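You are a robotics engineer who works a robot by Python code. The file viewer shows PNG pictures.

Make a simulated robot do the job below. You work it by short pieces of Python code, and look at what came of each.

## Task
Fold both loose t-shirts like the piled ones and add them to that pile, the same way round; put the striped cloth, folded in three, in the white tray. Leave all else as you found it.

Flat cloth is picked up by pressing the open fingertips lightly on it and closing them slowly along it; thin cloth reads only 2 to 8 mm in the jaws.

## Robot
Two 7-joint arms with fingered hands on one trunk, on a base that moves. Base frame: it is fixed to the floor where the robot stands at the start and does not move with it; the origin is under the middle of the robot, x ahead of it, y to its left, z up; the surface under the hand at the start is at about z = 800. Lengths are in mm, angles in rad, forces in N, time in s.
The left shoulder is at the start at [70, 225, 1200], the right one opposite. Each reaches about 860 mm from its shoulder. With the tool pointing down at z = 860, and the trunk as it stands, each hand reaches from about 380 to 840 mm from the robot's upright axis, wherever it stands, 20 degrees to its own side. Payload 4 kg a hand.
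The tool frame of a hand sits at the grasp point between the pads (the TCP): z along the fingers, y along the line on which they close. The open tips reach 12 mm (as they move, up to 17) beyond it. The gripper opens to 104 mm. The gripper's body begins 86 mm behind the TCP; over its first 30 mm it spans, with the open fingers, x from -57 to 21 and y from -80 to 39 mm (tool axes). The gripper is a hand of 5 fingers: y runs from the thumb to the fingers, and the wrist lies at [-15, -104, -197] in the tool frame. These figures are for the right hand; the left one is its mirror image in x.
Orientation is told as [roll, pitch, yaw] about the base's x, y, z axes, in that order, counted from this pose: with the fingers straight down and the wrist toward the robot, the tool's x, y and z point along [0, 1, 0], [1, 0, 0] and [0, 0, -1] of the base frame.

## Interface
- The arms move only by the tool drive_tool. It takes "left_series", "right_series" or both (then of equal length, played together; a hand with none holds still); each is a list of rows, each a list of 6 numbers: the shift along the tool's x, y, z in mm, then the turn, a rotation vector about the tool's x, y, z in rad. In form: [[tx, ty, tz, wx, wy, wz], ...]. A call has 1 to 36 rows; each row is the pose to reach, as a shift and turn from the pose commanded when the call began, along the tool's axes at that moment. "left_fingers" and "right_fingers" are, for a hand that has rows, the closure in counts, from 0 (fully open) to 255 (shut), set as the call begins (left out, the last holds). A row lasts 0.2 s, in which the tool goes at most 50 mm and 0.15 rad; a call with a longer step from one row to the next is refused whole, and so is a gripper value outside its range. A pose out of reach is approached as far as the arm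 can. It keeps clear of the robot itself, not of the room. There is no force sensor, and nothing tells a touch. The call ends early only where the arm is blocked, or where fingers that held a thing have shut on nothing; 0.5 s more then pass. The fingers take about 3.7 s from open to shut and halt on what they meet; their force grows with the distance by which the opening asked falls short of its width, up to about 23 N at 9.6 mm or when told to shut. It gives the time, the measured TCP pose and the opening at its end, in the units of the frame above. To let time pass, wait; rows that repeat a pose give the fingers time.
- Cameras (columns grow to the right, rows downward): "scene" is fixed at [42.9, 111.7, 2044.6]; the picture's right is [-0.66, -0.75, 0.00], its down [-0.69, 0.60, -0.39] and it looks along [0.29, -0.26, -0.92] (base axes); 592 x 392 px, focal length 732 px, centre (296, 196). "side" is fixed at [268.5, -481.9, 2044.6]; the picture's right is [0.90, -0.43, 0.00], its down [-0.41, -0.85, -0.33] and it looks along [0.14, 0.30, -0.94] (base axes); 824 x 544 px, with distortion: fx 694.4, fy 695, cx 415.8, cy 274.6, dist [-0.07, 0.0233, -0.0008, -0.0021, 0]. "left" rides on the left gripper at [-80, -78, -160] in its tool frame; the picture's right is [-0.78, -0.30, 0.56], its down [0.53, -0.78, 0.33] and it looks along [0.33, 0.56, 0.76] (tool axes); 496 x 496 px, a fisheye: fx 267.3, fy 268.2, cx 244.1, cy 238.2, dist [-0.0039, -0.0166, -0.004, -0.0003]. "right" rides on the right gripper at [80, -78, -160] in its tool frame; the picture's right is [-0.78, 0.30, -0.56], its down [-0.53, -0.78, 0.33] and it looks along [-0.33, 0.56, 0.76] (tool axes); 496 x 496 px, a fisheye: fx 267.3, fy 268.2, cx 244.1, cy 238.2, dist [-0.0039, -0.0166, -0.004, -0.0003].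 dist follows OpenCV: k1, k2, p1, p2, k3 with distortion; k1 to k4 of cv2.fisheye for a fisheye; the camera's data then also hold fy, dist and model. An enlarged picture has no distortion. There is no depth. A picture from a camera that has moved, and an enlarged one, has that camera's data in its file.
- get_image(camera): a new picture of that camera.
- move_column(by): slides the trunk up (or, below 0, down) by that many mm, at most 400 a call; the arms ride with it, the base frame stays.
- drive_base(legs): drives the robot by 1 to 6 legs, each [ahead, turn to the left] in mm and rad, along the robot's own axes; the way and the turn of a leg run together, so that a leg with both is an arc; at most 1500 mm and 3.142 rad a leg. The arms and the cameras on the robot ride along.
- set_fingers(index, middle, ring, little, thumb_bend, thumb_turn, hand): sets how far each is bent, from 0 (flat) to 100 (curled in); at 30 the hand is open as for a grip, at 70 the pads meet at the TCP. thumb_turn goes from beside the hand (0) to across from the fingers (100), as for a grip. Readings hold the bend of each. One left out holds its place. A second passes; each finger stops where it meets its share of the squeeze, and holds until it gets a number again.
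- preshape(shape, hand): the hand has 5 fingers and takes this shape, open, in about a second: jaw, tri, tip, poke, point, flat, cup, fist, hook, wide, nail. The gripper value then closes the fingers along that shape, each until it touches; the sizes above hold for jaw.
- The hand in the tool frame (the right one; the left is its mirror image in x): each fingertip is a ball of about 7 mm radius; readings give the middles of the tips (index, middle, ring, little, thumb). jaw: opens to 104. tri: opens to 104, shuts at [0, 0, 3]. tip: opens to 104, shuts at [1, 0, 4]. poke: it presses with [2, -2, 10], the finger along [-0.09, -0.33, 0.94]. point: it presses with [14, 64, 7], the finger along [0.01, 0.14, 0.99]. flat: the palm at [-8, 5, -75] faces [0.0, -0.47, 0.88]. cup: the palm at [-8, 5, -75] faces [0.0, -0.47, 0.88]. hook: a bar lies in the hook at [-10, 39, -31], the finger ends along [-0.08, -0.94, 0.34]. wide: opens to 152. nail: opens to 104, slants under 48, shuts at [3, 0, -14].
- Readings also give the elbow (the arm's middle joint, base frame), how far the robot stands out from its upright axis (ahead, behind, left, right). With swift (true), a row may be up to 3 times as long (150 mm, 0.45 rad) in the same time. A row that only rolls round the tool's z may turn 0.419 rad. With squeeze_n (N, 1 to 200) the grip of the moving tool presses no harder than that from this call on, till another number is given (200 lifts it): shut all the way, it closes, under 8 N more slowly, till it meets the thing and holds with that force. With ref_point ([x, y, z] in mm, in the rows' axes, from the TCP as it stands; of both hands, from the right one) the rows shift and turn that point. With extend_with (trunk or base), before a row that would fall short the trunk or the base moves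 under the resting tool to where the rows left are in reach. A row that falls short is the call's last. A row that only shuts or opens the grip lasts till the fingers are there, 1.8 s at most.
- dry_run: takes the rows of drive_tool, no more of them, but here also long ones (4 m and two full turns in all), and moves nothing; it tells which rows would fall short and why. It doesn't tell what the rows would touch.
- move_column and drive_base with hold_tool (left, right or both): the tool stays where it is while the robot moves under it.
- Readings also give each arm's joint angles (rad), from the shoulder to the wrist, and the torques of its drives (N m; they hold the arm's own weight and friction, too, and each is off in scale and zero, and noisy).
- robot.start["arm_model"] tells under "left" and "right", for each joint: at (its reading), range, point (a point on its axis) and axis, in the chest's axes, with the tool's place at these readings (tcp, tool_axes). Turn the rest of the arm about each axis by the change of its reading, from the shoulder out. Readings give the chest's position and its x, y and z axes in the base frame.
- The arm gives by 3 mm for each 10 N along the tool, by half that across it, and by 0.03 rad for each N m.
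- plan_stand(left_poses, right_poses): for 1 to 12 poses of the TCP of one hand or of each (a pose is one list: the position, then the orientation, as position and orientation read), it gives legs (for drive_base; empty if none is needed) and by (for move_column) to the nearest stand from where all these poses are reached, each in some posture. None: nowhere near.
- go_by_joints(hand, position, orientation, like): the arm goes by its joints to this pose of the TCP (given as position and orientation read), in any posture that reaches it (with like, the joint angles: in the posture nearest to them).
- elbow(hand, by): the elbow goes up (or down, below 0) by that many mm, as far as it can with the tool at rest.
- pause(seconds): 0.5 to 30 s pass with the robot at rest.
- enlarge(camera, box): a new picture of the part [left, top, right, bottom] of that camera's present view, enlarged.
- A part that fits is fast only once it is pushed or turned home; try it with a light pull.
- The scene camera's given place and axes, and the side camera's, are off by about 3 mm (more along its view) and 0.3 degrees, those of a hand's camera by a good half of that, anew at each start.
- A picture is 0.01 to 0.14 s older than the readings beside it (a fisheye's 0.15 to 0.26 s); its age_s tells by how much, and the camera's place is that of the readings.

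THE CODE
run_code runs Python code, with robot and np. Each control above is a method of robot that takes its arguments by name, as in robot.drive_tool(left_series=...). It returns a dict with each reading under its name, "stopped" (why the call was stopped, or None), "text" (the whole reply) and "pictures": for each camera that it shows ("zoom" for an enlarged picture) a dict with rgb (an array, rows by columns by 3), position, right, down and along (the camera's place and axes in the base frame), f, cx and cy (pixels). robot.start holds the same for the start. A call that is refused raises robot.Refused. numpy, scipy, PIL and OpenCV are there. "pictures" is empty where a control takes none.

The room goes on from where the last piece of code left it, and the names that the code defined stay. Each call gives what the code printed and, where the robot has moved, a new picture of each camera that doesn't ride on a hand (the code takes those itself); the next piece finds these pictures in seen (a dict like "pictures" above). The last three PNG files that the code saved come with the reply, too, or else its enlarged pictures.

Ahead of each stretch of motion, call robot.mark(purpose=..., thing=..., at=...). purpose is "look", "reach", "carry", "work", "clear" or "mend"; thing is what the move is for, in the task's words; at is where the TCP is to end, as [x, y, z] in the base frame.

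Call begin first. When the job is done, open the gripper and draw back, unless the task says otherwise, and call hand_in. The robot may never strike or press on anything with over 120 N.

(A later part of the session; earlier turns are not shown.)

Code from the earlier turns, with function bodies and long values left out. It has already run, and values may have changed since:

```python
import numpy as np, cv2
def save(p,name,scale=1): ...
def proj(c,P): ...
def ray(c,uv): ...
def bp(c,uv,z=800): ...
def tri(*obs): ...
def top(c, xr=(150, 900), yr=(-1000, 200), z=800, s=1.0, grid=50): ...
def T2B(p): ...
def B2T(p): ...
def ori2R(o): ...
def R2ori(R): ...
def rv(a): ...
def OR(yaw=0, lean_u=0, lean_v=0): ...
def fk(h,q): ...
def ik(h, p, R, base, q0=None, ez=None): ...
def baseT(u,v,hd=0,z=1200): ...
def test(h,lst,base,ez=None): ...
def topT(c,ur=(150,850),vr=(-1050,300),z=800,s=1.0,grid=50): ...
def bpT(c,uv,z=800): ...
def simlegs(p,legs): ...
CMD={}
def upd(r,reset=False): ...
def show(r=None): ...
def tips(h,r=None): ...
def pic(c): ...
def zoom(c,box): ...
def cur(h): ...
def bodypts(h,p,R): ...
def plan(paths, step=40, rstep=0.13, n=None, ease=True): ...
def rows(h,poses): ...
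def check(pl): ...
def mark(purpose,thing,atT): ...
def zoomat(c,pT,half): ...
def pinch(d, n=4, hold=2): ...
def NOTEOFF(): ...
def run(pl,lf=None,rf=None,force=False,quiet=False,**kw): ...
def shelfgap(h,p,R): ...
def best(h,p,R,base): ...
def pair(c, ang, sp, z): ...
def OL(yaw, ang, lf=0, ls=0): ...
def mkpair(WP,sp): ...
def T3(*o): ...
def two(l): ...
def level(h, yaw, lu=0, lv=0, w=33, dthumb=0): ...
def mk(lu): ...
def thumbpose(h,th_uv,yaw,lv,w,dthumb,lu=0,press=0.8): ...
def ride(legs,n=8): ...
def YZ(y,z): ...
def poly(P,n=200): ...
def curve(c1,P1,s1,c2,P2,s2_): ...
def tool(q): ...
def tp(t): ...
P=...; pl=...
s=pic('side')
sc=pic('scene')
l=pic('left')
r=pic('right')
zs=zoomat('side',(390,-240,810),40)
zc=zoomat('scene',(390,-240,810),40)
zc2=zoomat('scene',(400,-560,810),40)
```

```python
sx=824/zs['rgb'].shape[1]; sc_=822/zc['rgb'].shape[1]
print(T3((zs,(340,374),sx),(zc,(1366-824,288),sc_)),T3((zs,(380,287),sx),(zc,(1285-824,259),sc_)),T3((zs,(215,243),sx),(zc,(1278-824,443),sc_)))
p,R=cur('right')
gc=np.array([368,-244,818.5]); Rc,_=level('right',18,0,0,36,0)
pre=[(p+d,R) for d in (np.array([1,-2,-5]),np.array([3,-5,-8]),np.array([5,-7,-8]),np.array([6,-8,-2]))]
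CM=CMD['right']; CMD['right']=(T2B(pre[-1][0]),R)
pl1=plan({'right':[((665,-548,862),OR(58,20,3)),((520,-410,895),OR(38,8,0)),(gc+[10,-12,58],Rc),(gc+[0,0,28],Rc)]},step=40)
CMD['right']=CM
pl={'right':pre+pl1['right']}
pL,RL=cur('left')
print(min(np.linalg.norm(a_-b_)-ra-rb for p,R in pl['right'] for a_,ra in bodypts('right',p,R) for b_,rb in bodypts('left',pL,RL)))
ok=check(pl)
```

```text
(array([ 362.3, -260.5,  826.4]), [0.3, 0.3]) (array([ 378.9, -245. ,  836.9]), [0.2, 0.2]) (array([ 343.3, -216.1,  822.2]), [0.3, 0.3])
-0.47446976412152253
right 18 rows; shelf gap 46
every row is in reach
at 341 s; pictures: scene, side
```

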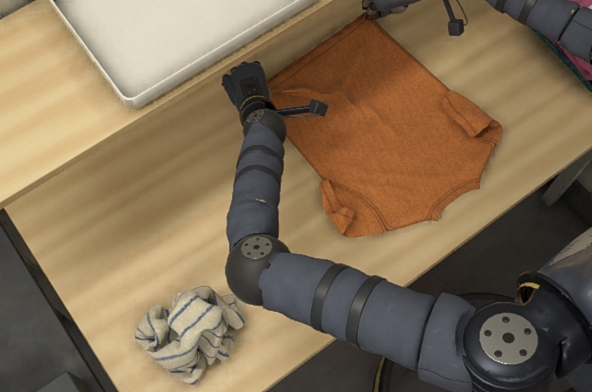

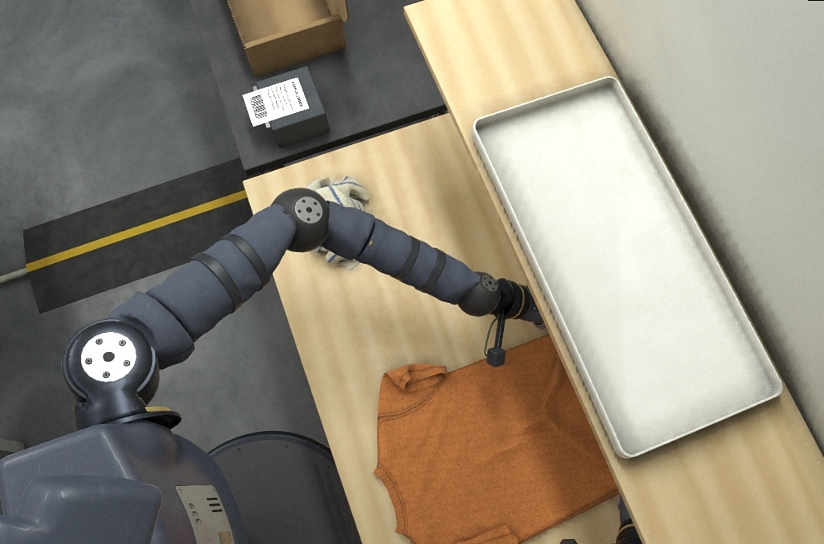

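```python
gc=np.array([366,-246,822.])
CM=CMD['right']; CMD['right']=(T2B(pre[-1][0]),R)
pl1=plan({'right':[((660,-552,862),OR(58,18,3)),((440,-450,890),OR(36,4,0)),(gc+[6,-14,58],Rc),(gc+[0,0,30],Rc),(gc,Rc)]},step=38)
CMD['right']=CM
pl={'right':pre+pl1['right']}
print(min(np.linalg.norm(a_-b_)-ra-rb for p,R_ in pl['right'] for a_,ra in bodypts('right',p,R_) for b_,rb in bodypts('left',pL,RL)))
if check(pl):
    mark('reach','orange t-shirt: left sleeve',gc)
    run(pl,rf=167)
    print(np.round(tips('right'),1).tolist())
    a=zoomat('right',gc,75); save(a['rgb'],'a.png',2)
    l=pic('left'); save(l['rgb'],'b.png',2)
```

```text
36.21907850943687
right 20 rows; shelf gap 49
every row is in reach
t 345.9 stopped None base [ -55. -392.] -0.005 chest z 1199.6
left [ 672.8 -252.8  826.4] dev [ 0.8  0.2 -1.6] w 0.0 el [ 292.  -16. 1107.] q [ 1.26  0.55 -1.78  1.17  0.34 -0.31  1.29]
right [ 366.8 -245.8  820.9] dev [ 0.8  0.2 -1.1] w 38.2 el [ 228. -595.  952.] q [ 0.7  -0.02 -1.34  1.7   0.1  -1.53  1.1 ]
[[391.5, -238.3, 816.6], [365.0, -256.2, 867.6], [367.1, -272.1, 875.4], [368.4, -283.0, 882.4], [342.0, -253.2, 817.5]]
at 346 s; pictures: scene, side, a.png, b.png
```

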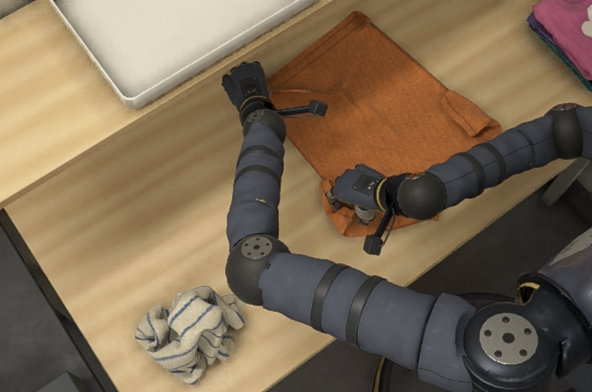

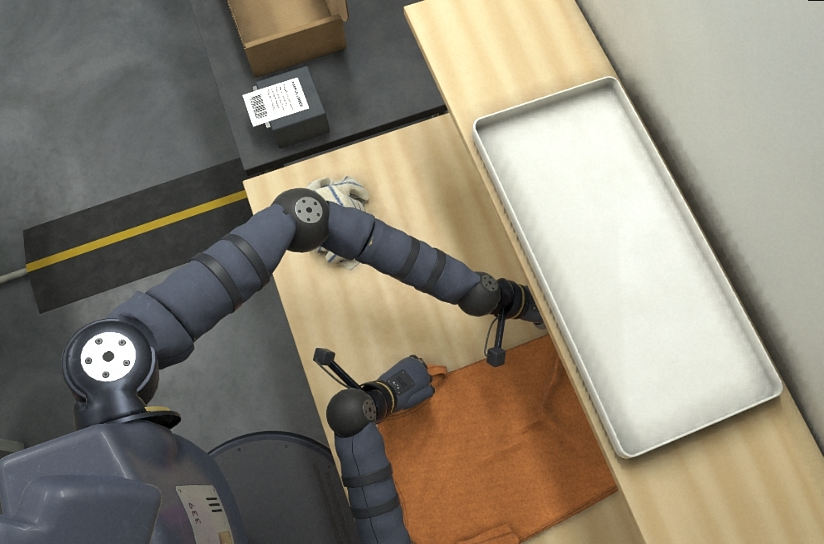

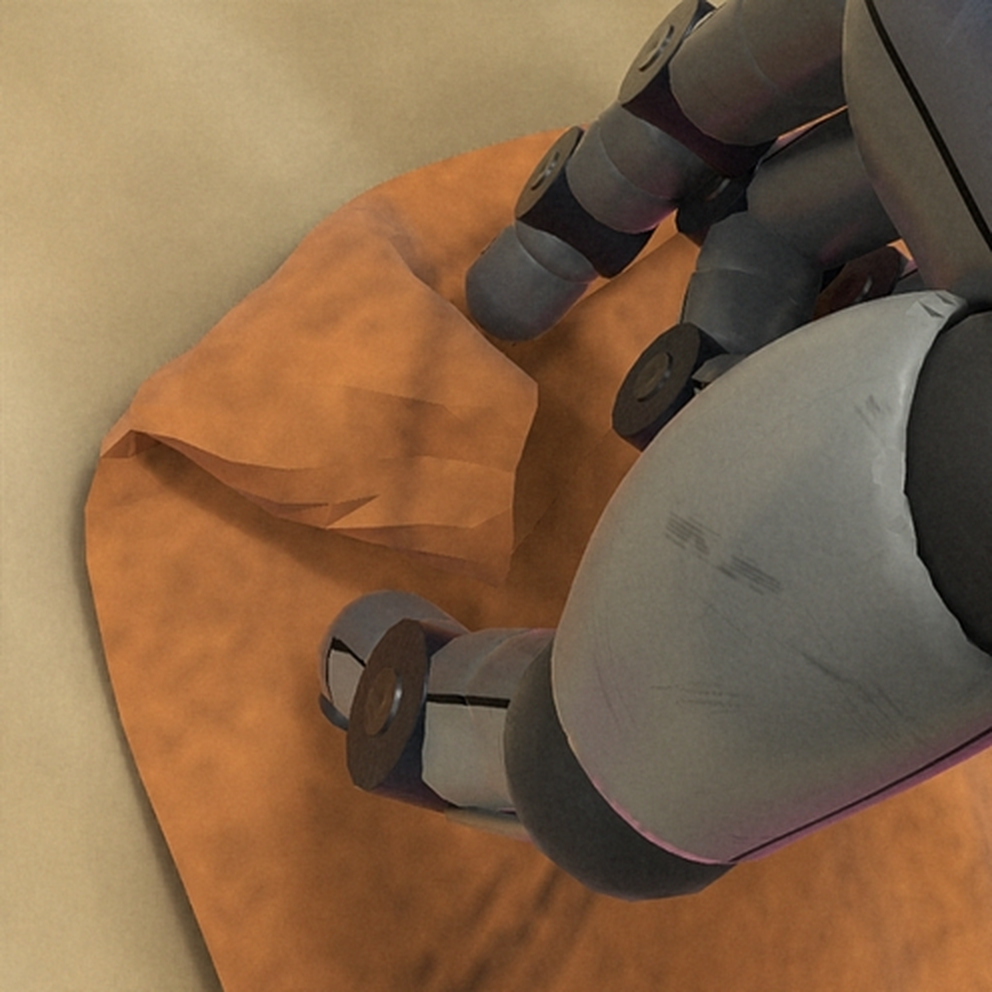

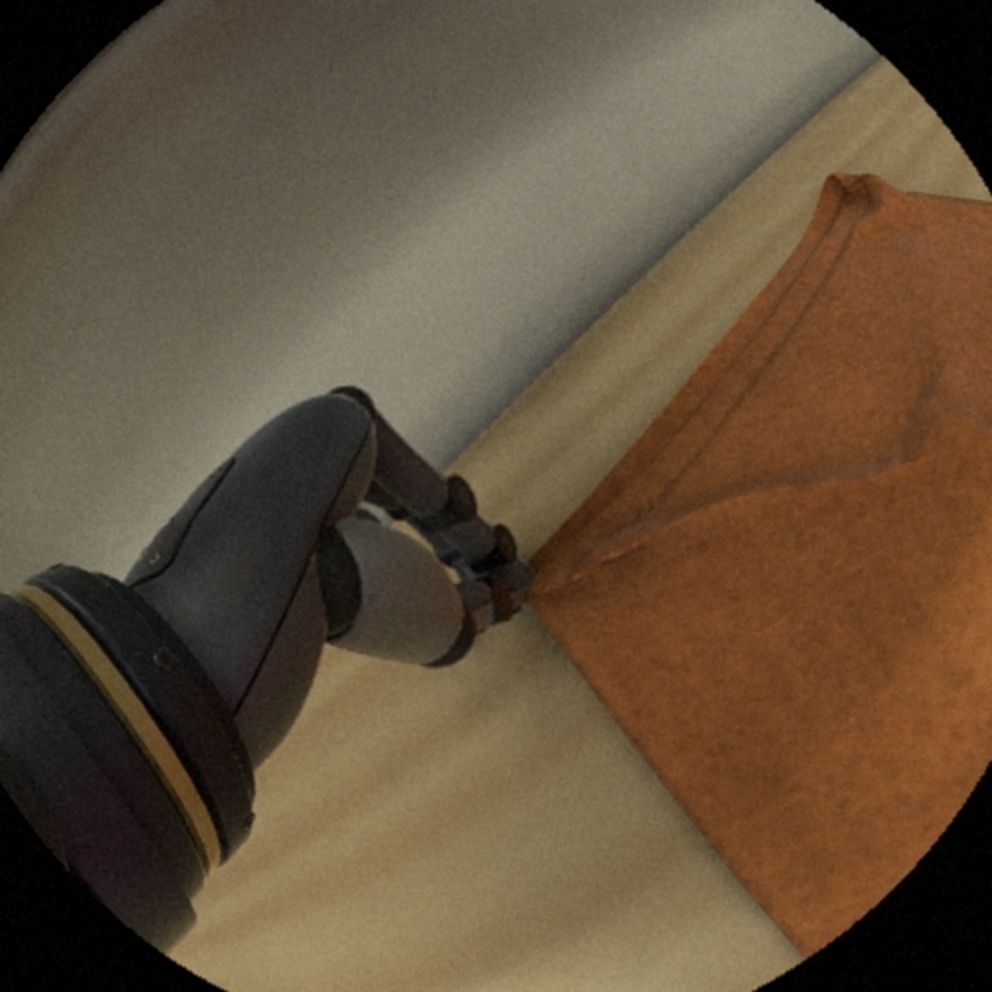

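```python
pinch({'right':(-2,6,1)},n=3,hold=4)
RLf=OR(-20,20,4); Rr=OR(16,0,0)
P={'right':[((372,-268,872),Rr),((378,-335,898),Rr),((384,-400,880),Rr),((388,-440,846),Rr),((389,-452,828),Rr)],
   'left':[((672,-255,835),OR(-20,20,-8)),((673,-283,856),OR(-20,20,-4)),((675,-323,855),OR(-20,20,0)),((677,-350,836),RLf),((677,-357,824),RLf)]}
pl=plan(P,step=24)
if check(pl):
    mark('work','orange t-shirt: fold the left side in',(389,-452,828))
    run(pl)
    s=pic('side'); sc=pic('scene')
    save(np.hstack([topT(s,(220,760),(-650,-200),806,1.6),topT(sc,(220,760),(-650,-200),806,1.6)]),'top.png',1)
    l=pic('left'); r=pic('right'); save(np.hstack([l['rgb'],r['rgb']]),'hands.png',1.5)
```

```text
t 347.8 stopped None base [ -55. -392.] -0.005 chest z 1199.5
left [ 672.9 -252.9  826.4] dev [ 0.9  0.1 -1.6] w 0.0 el [ 292.  -16. 1107.] q [ 1.26  0.55 -1.78  1.17  0.34 -0.31  1.29]
right [ 365.7 -239.9  821.4] dev [ 1.7  0.1 -1.6] w 0.0 el [ 233. -591.  957.] q [ 0.73 -0.03 -1.36  1.68  0.12 -1.53  1.13]
right 13 rows; shelf gap 186
left 13 rows; shelf gap 53
hand gap 47
every row is in reach
t 351.0 stopped None base [ -55. -392.] -0.005 chest z 1199.7
left [ 678.2 -356.3  823.4] dev [ 1.2  0.7 -0.6] w 0.0 el [ 328. -115. 1110.] q [ 1.31  0.23 -1.86  1.05  0.4  -0.61  1.24]
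right [ 390.6 -452.3  827.4] dev [ 1.6 -0.3 -0.6] w 0.0 el [ 185. -781.  972.] q [ 0.63  0.56 -1.14  2.09  0.3  -1.41  0.96]
at 351 s; pictures: scene, side, top.png, hands.png
```

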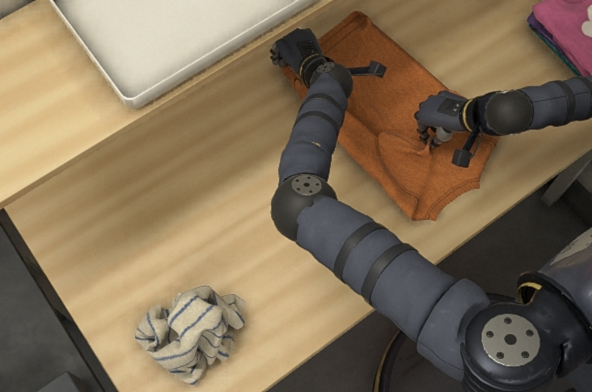

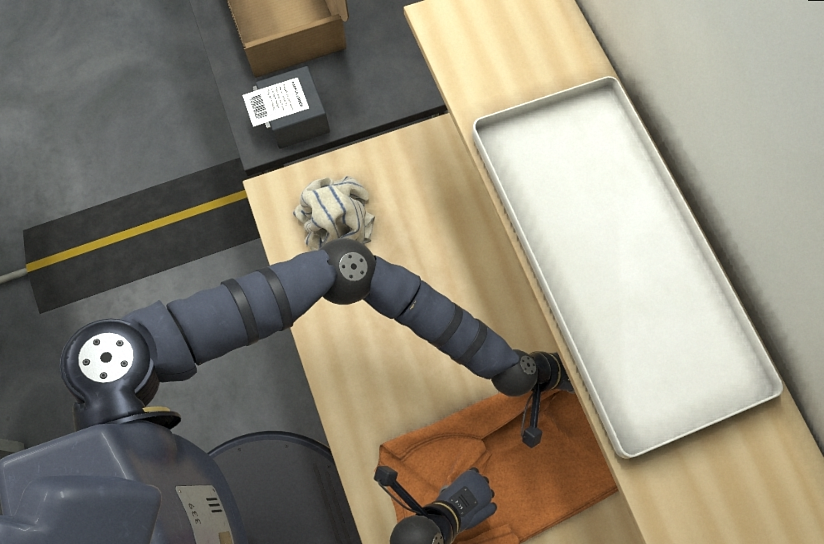

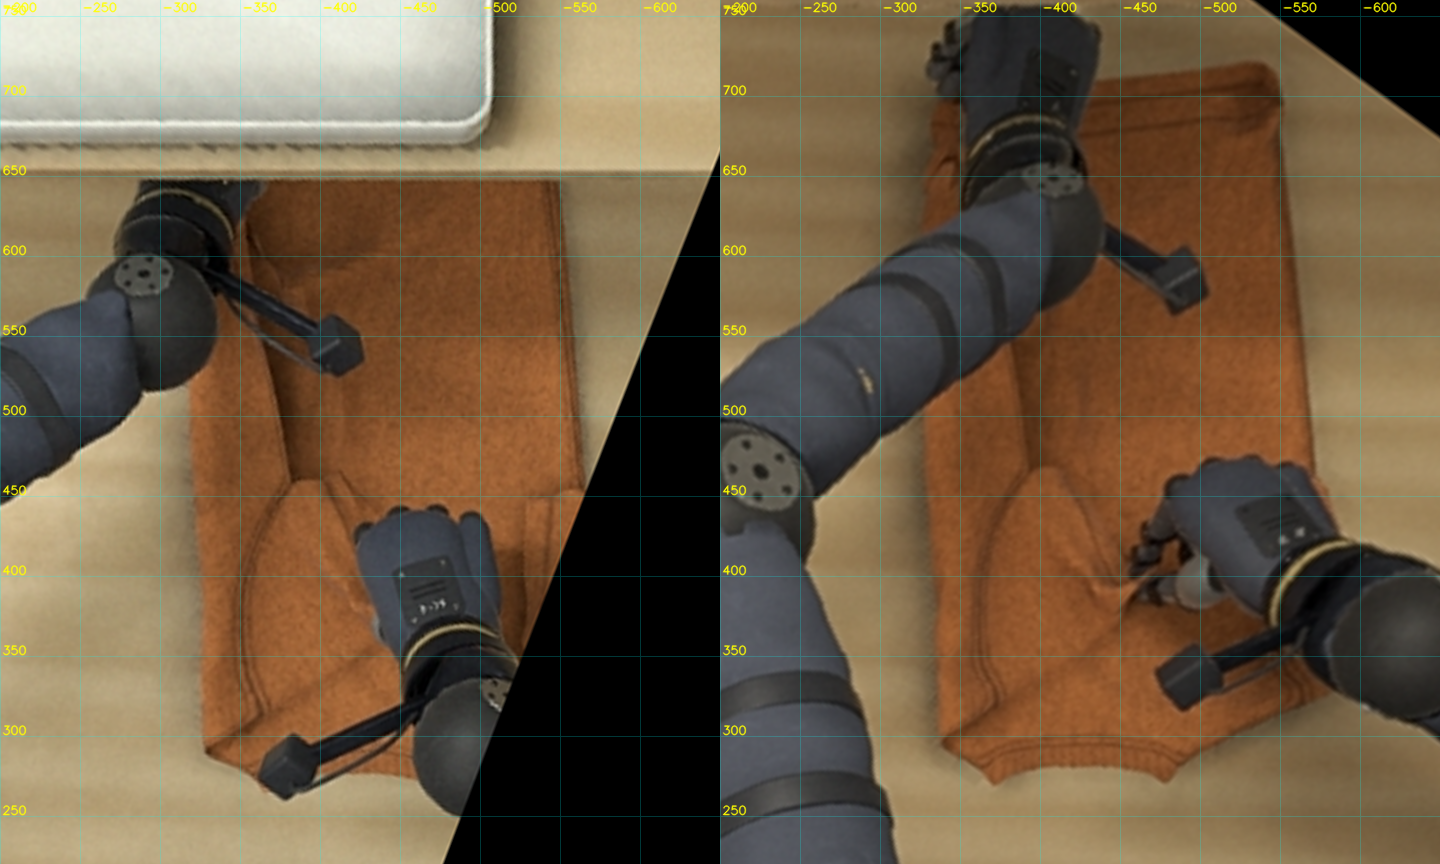

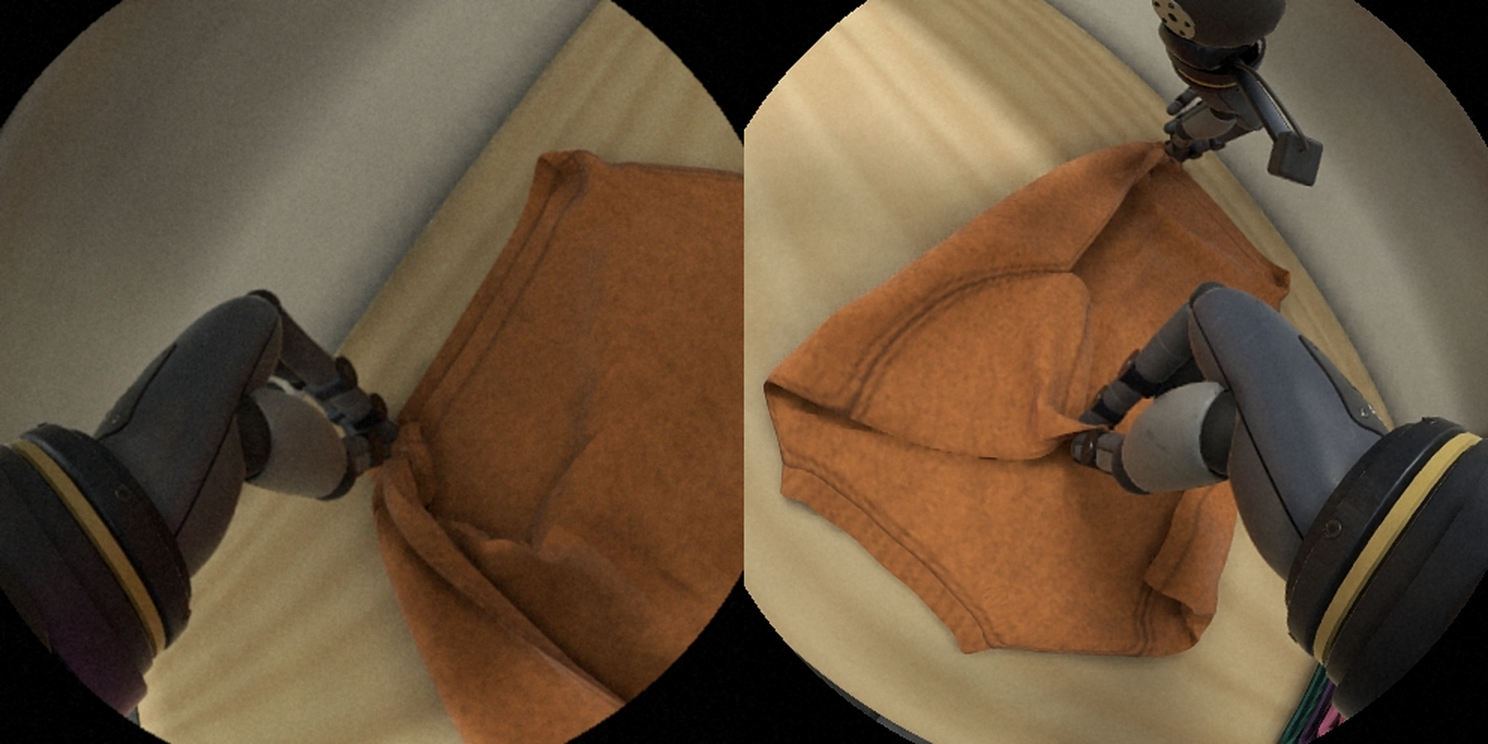

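```python
b=zoomat('left',(660,-355,815),80); save(b['rgb'],'a.png',2)
a=zoomat('right',(660,-345,815),35); save(a['rgb'],'b.png',2)
save(topT(l,(540,740),(-580,-280),805,3,20),'c.png',1)
```

```text
at 351 s; pictures: a.png, b.png, c.png
```

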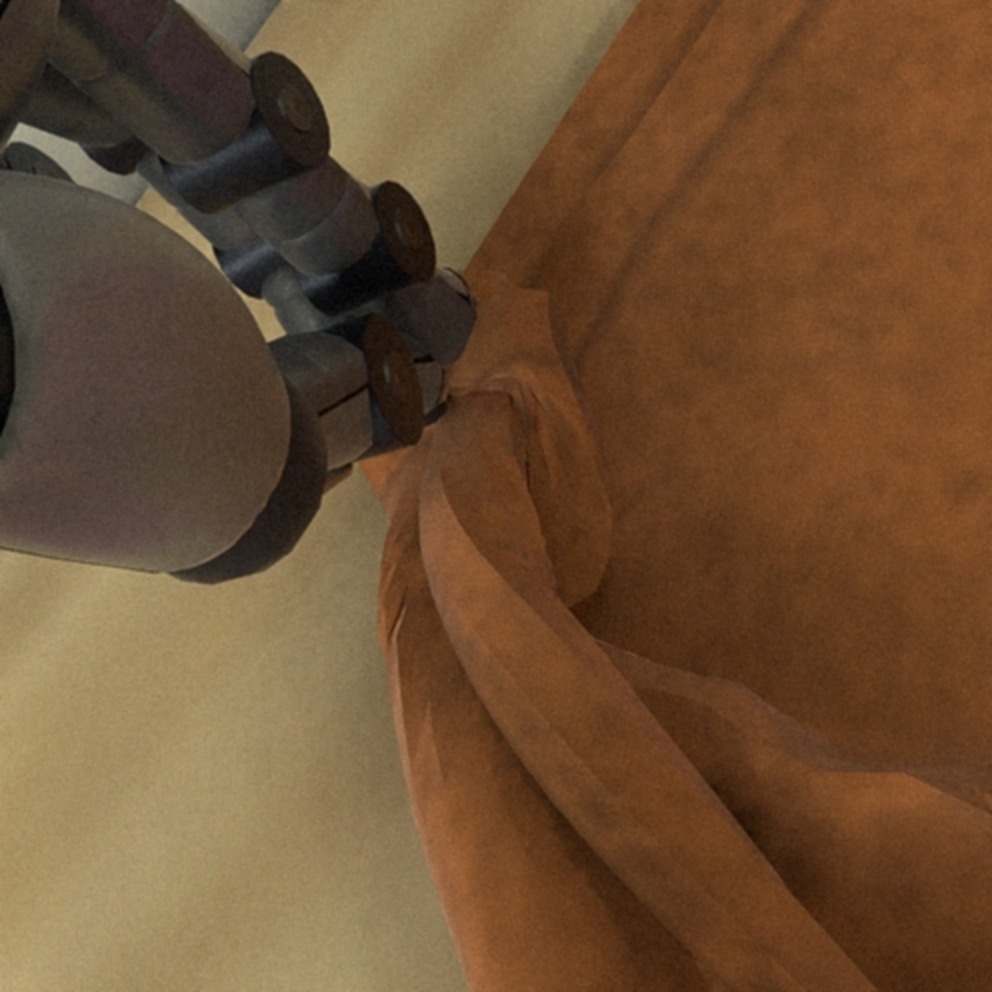

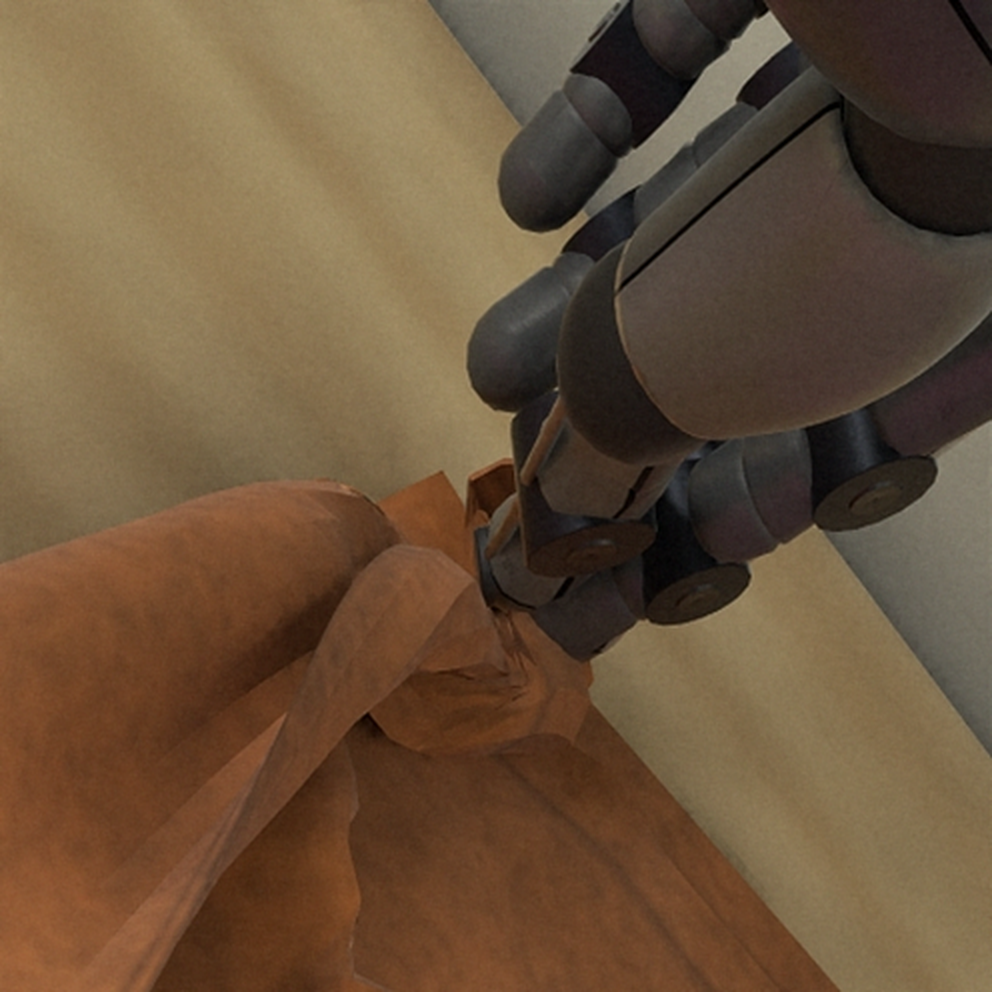

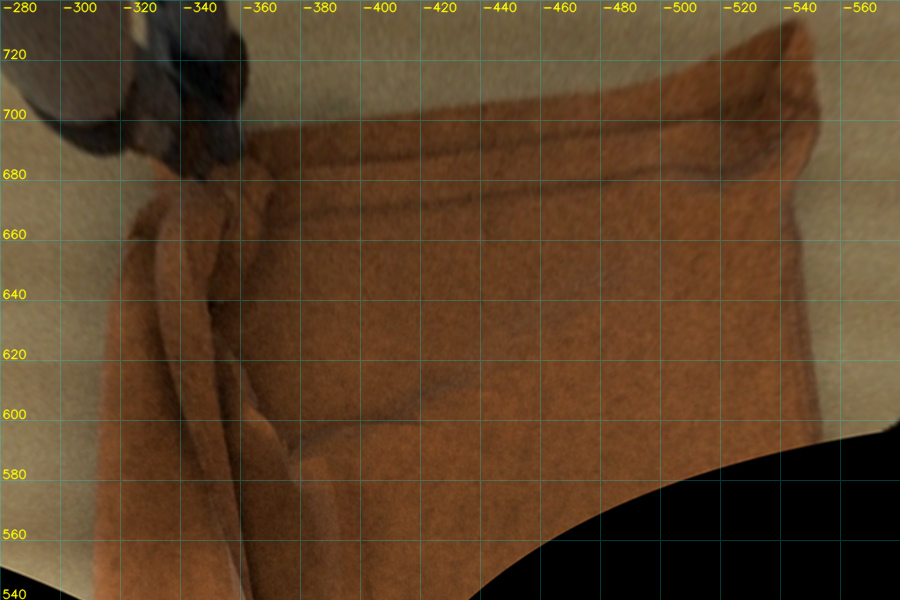

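```python
pL,RL=cur('left'); pR,RR=cur('right'); RL2=OR(-20,20,12)
pl=plan({'left':[(pL+[1,-12,4],None),(pL+[3,-26,0],RL2)],'right':[(pR+[0,-3,0],None),(pR+[0,-5,-2],None)]},n=4)
run(pl,quiet=True)
pL,RL=cur('left'); pR,RR=cur('right')
pl={'left':[(pL+d,RL) for d in np.array([(0,-1,-1),(0,-3,-2),(0,-6,-1),(0,-9,3),(-3,-12,14),(-10,-14,32)])],
    'right':[(pR+d,RR) for d in np.array([(0,-1,-1),(0,-3,-2),(0,-6,-1),(0,-9,3),(0,-14,16),(4,-24,38)])]}
if check(pl):
    mark('clear','orange t-shirt',pR+[4,-24,38])
    run(pl,lf=177,rf=177)
    s=pic('side'); sc=pic('scene')
    save(np.hstack([topT(s,(220,760),(-650,-200),806,1.6),topT(sc,(220,760),(-650,-200),806,1.6)]),'top.png',1)
    l=pic('left'); r=pic('right'); save(np.hstack([l['rgb'],r['rgb']]),'hands.png',1.5)
```

```text
left 6 rows; shelf gap 50
right 6 rows; shelf gap 202
hand gap 41
every row is in reach
t 353.8 stopped None base [ -55. -392.] -0.005 chest z 1198.8
left [ 671.5 -397.1  854.5] dev [ 1.5 -0.1 -1.5] w 34.2 el [ 337. -158. 1131.] q [ 1.38  0.1  -1.89  1.04  0.51 -0.81  1.14]
right [ 394.9 -481.1  863. ] dev [ 1.9 -0.1 -1. ] w 32.2 el [ 189. -807.  994.] q [ 0.69  0.66 -1.08  2.17  0.41 -1.44  0.94]
at 354 s; pictures: scene, side, top.png, hands.png
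```

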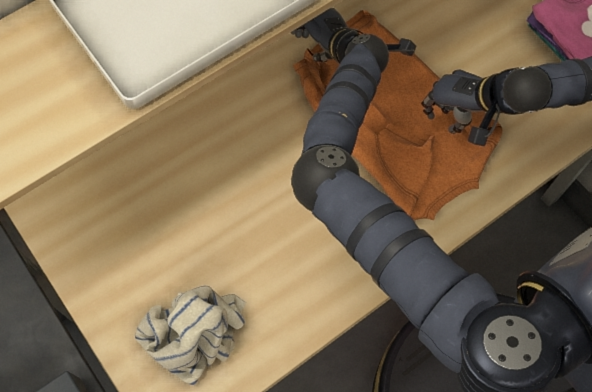

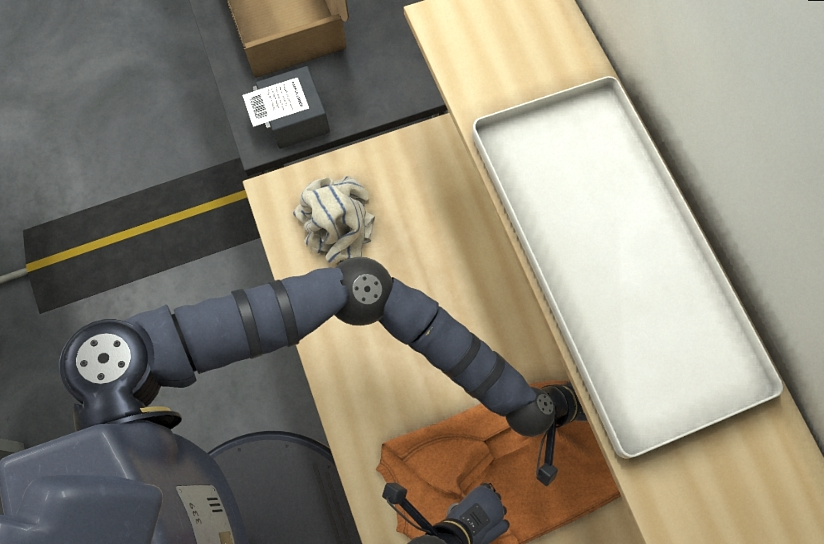

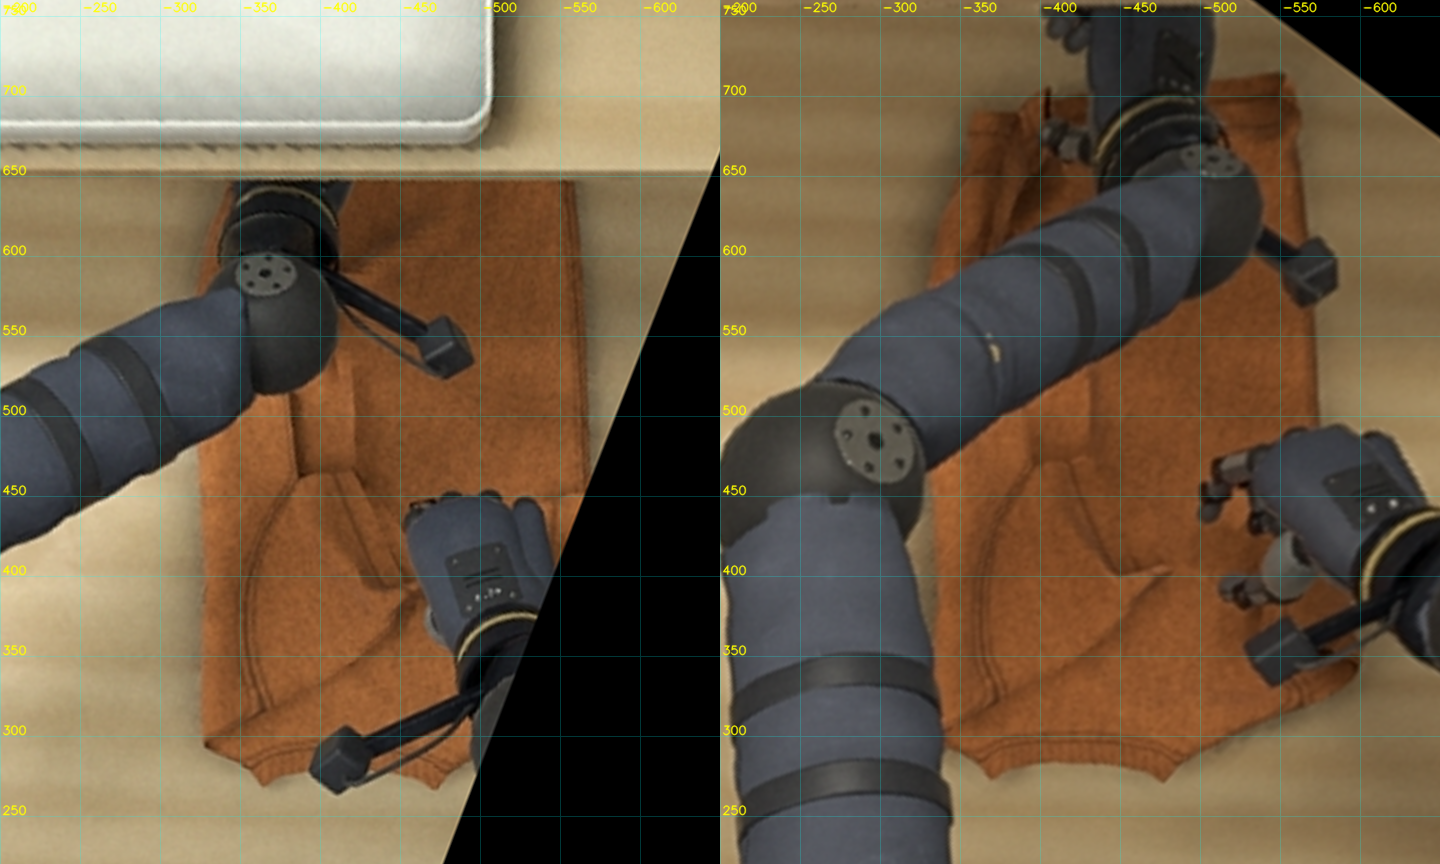

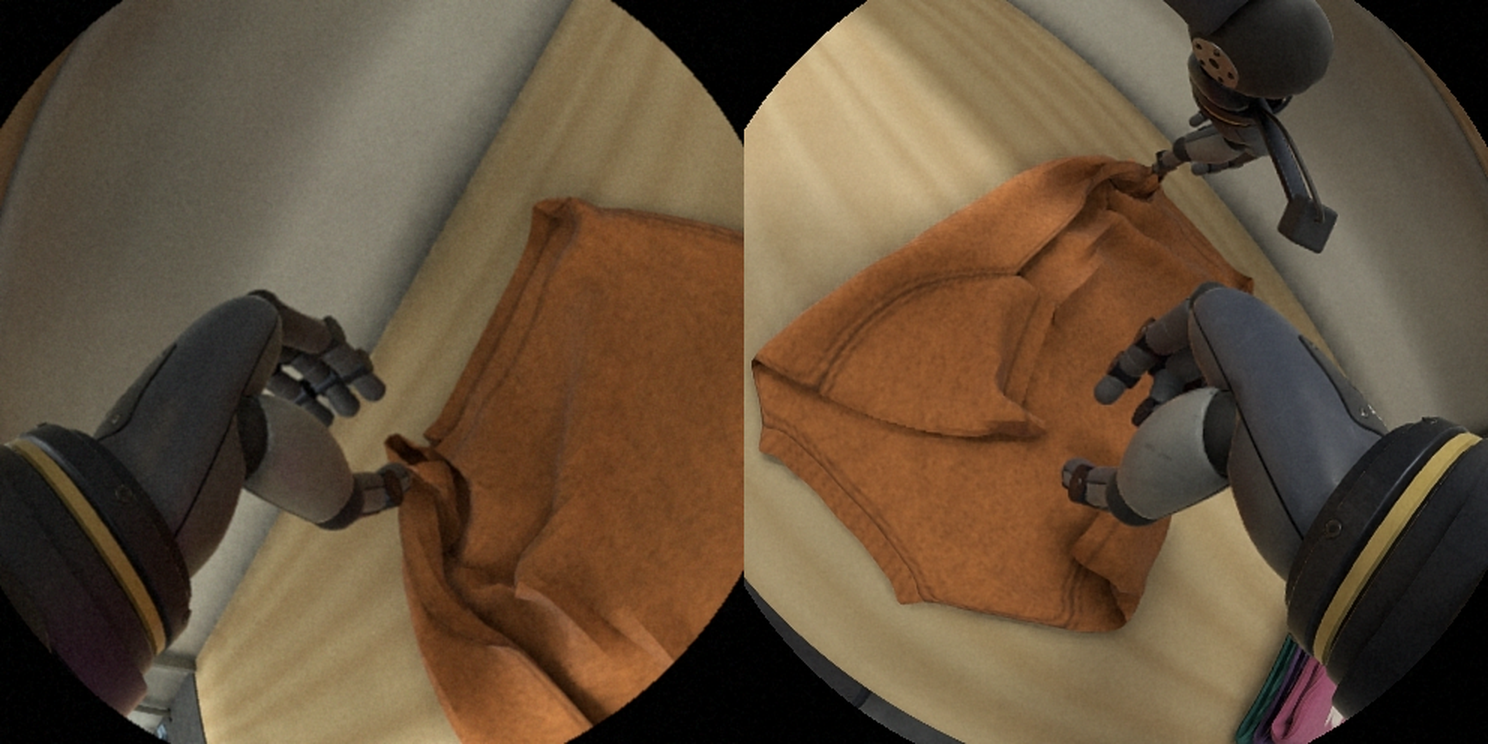

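```python
b=zoomat('left',(650,-375,815),85); save(b['rgb'],'a.png',2)
a=zoomat('right',(650,-370,815),42); save(a['rgb'],'b.png',2)
c=zoomat('scene',(660,-370,815),28); save(c['rgb'],'c.png',1.6)
```

```text
at 354 s; pictures: a.png, b.png, c.png
```

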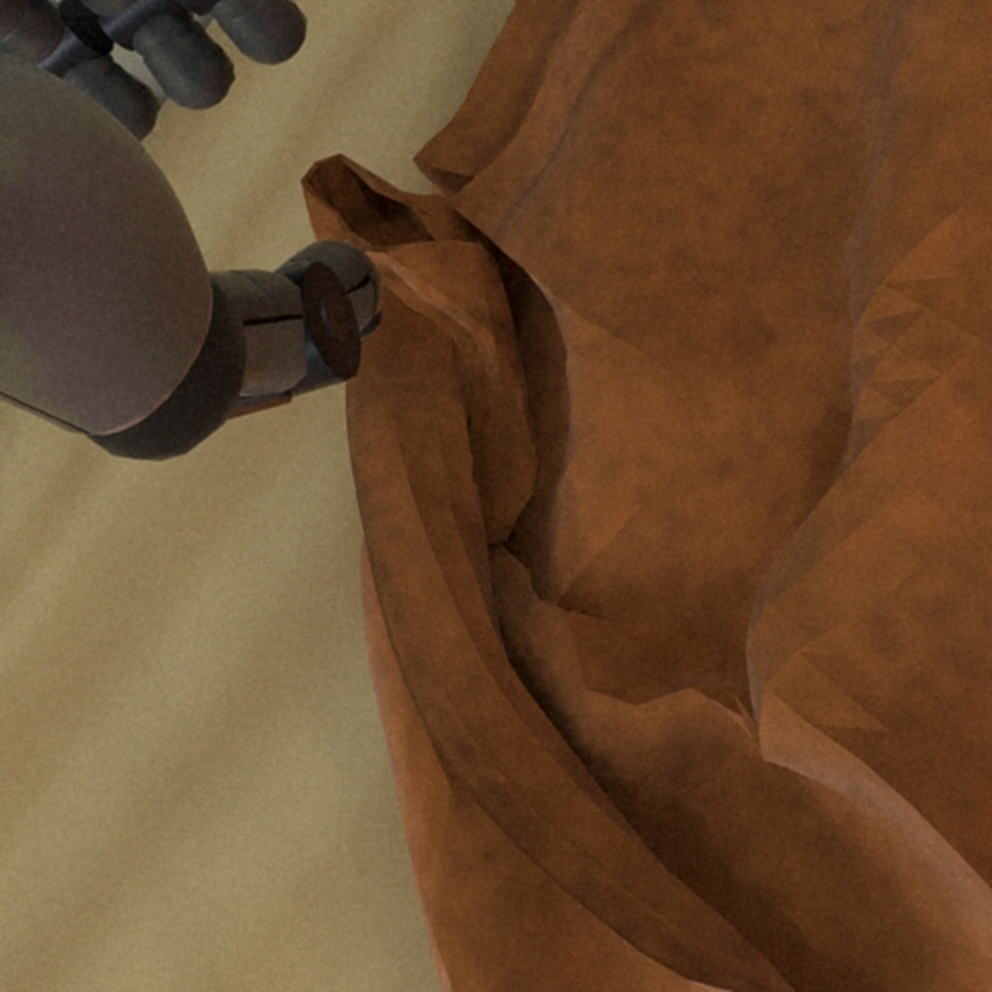

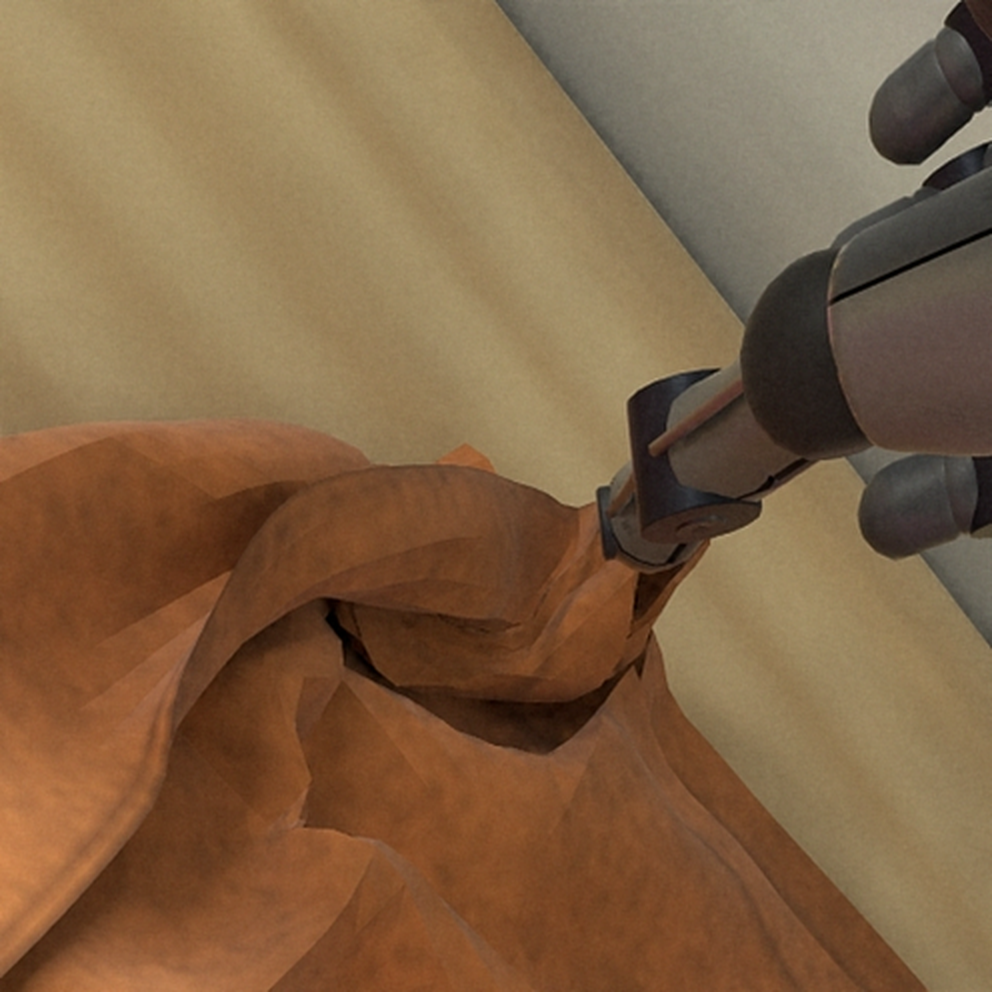

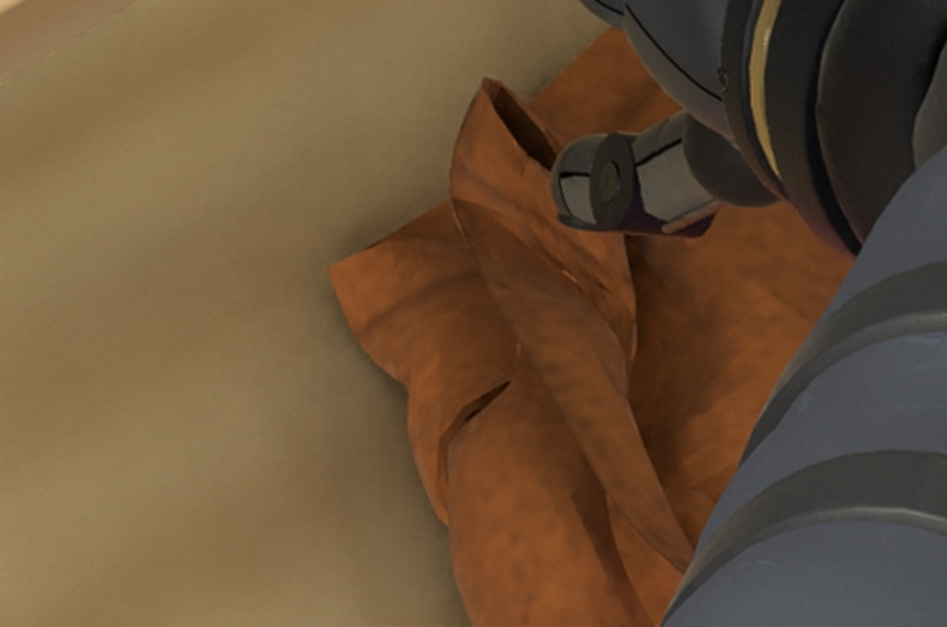

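```python
print('tip',T3((b,(322,165),2),(c,(490,82),1.6)),T3((b,(322,165),2),(a,(706,548),2)))
print('apex',T3((b,(533,470),2),(c,(632,345),1.6)),T3((b,(533,470),2),(a,(470,692),2)))
print('hemapex',T3((b,(480,240),2),(a,(638,655),2)))
print('A',bpT(c,np.array((330,265))/1.6,805),bpT(a,np.array((466,445))/2,805))
print(np.round(tips('left'),1).tolist())
for x,e in curve(c,[(455,150),(455,215),(490,290),(545,390),(600,480)],1.6,a,[(600,505),(560,500),(500,475),(420,465),(330,475),(270,515),(215,610),(175,710)],2): print(x,e)
```

```text
tip (array([ 686.2, -391.7,  835.3]), [2.1, 2.1]) (array([ 690.7, -388.6,  826.3]), [3.0, 3.0])
apex (array([ 630.5, -384.7,  819.5]), [7.1, 7.1]) (array([ 622.9, -385.2,  816.8]), [1.1, 1.1])
hemapex (array([ 659.1, -398.1,  818.3]), [2.2, 2.2])
A [ 690.51631787 -359.9203265   805.        ] [ 684.84805178 -350.9201986   805.        ]
[[691.4, -410.1, 854.9], [696.8, -394.6, 859.6], [699.9, -381.1, 868.8], [702.4, -369.5, 885.1], [650.1, -388.9, 846.0]]
[ 683.5 -379.   822.1] 6.4
[ 675.8 -375.8  822.5] 1.3
[ 658.9 -371.6  825.7] 0.1
[ 633.5 -364.4  832.4] 0.0
[ 611.7 -359.8  836.1] 0.1
at 354 s; pictures: none, as the robot has not moved
```

```python
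Rg,_=level('left',-80,14,0,34,0)
g=np.array([678,-387,825.])
print(np.round([g+B2T(Rg@np.array(t)) for t in ([-6,24,4],[11,24,4],[28,24,0],[0,-24,2.5])],0).tolist())
pR,RR=cur('right')
pl=plan({'left':[(g+[-4,0,42],Rg),(g,Rg)],'right':[(pR+[10,-90,20],OR(20,0,0)),(pR+[14,-110,22],OR(22,0,0))]},step=20)
if check(pl):
    mark('mend','orange t-shirt: left hem corner',g)
    run(pl)
    b=zoomat('left',g,70); save(b['rgb'],'a.png',2)
    a=zoomat('right',g,30); save(a['rgb'],'b.png',2)
```

```text
[[677.0, -412.0, 821.0], [693.0, -409.0, 825.0], [709.0, -406.0, 833.0], [675.0, -363.0, 821.0]]
left 12 rows; shelf gap 34
right 12 rows; shelf gap 176
hand gap 41
left hand would fall short: row 11, 12 (row 11: joint 4 at its end (1 is at the shoulder); short by 19.0 mm and 0.0 rad; the last pose is in reach with the trunk moved by -50.0 mm; with extend_with the robot looks for a place from which the rows are in reach)
at 354 s; pictures: scene, side
```

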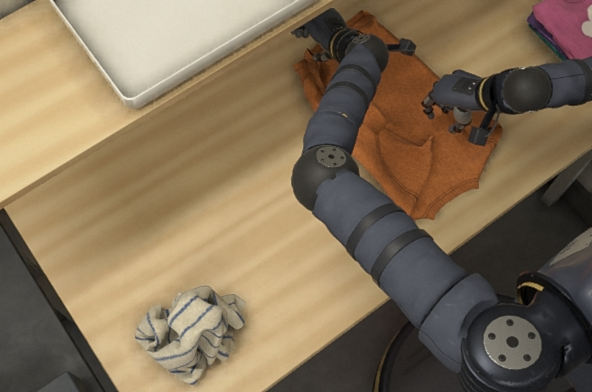

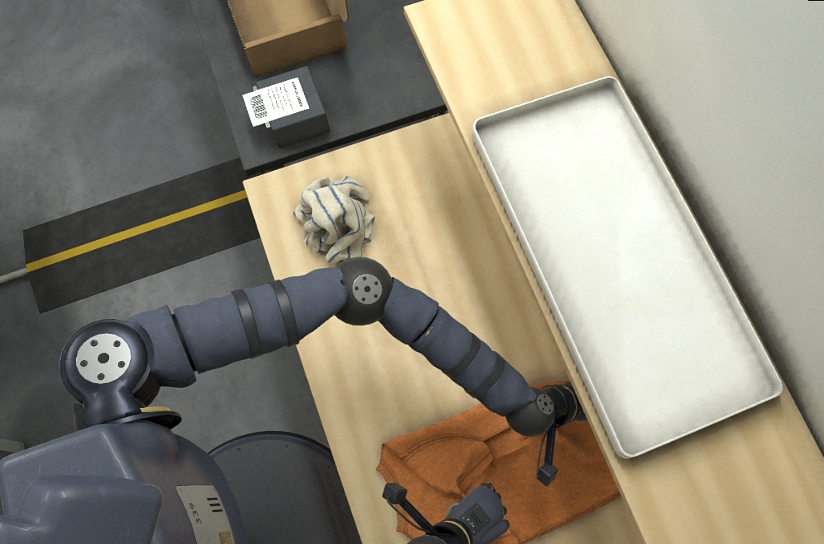

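```python
Rg,_=level('left',-70,24,0,34,0)
g=np.array([677,-387,825.])
print(np.round([g+B2T(Rg@np.array(t)) for t in ([-6,24,4],[11,24,4],[28,24,0],[0,-24,2.5])],0).tolist())
pl=plan({'left':[(g+[-8,0,40],Rg),(g,Rg)]},step=20)
if check(pl):
    mark('mend','orange t-shirt: left hem corner',g)
    run(pl)
    b=zoomat('left',g,70); save(b['rgb'],'a.png',2)
    a=zoomat('right',g,30); save(a['rgb'],'b.png',2)
```

```text
[[682.0, -411.0, 821.0], [696.0, -405.0, 827.0], [709.0, -400.0, 837.0], [670.0, -364.0, 821.0]]
left 11 rows; shelf gap 46
every row is in reach
t 356.5 stopped None base [ -55. -392.] -0.005 chest z 1199.5
left [ 677.5 -387.2  823.5] dev [ 0.5 -0.2 -1.5] w 33.7 el [ 331. -145. 1109.] q [ 1.3   0.14 -1.75  0.72  1.84 -0.45 -0.93]
right [ 394.6 -480.8  863. ] dev [ 1.6  0.2 -1. ] w 32.2 el [ 189. -807.  994.] q [ 0.68  0.65 -1.08  2.17  0.41 -1.44  0.94]
at 356 s; pictures: scene, side, a.png, b.png
```

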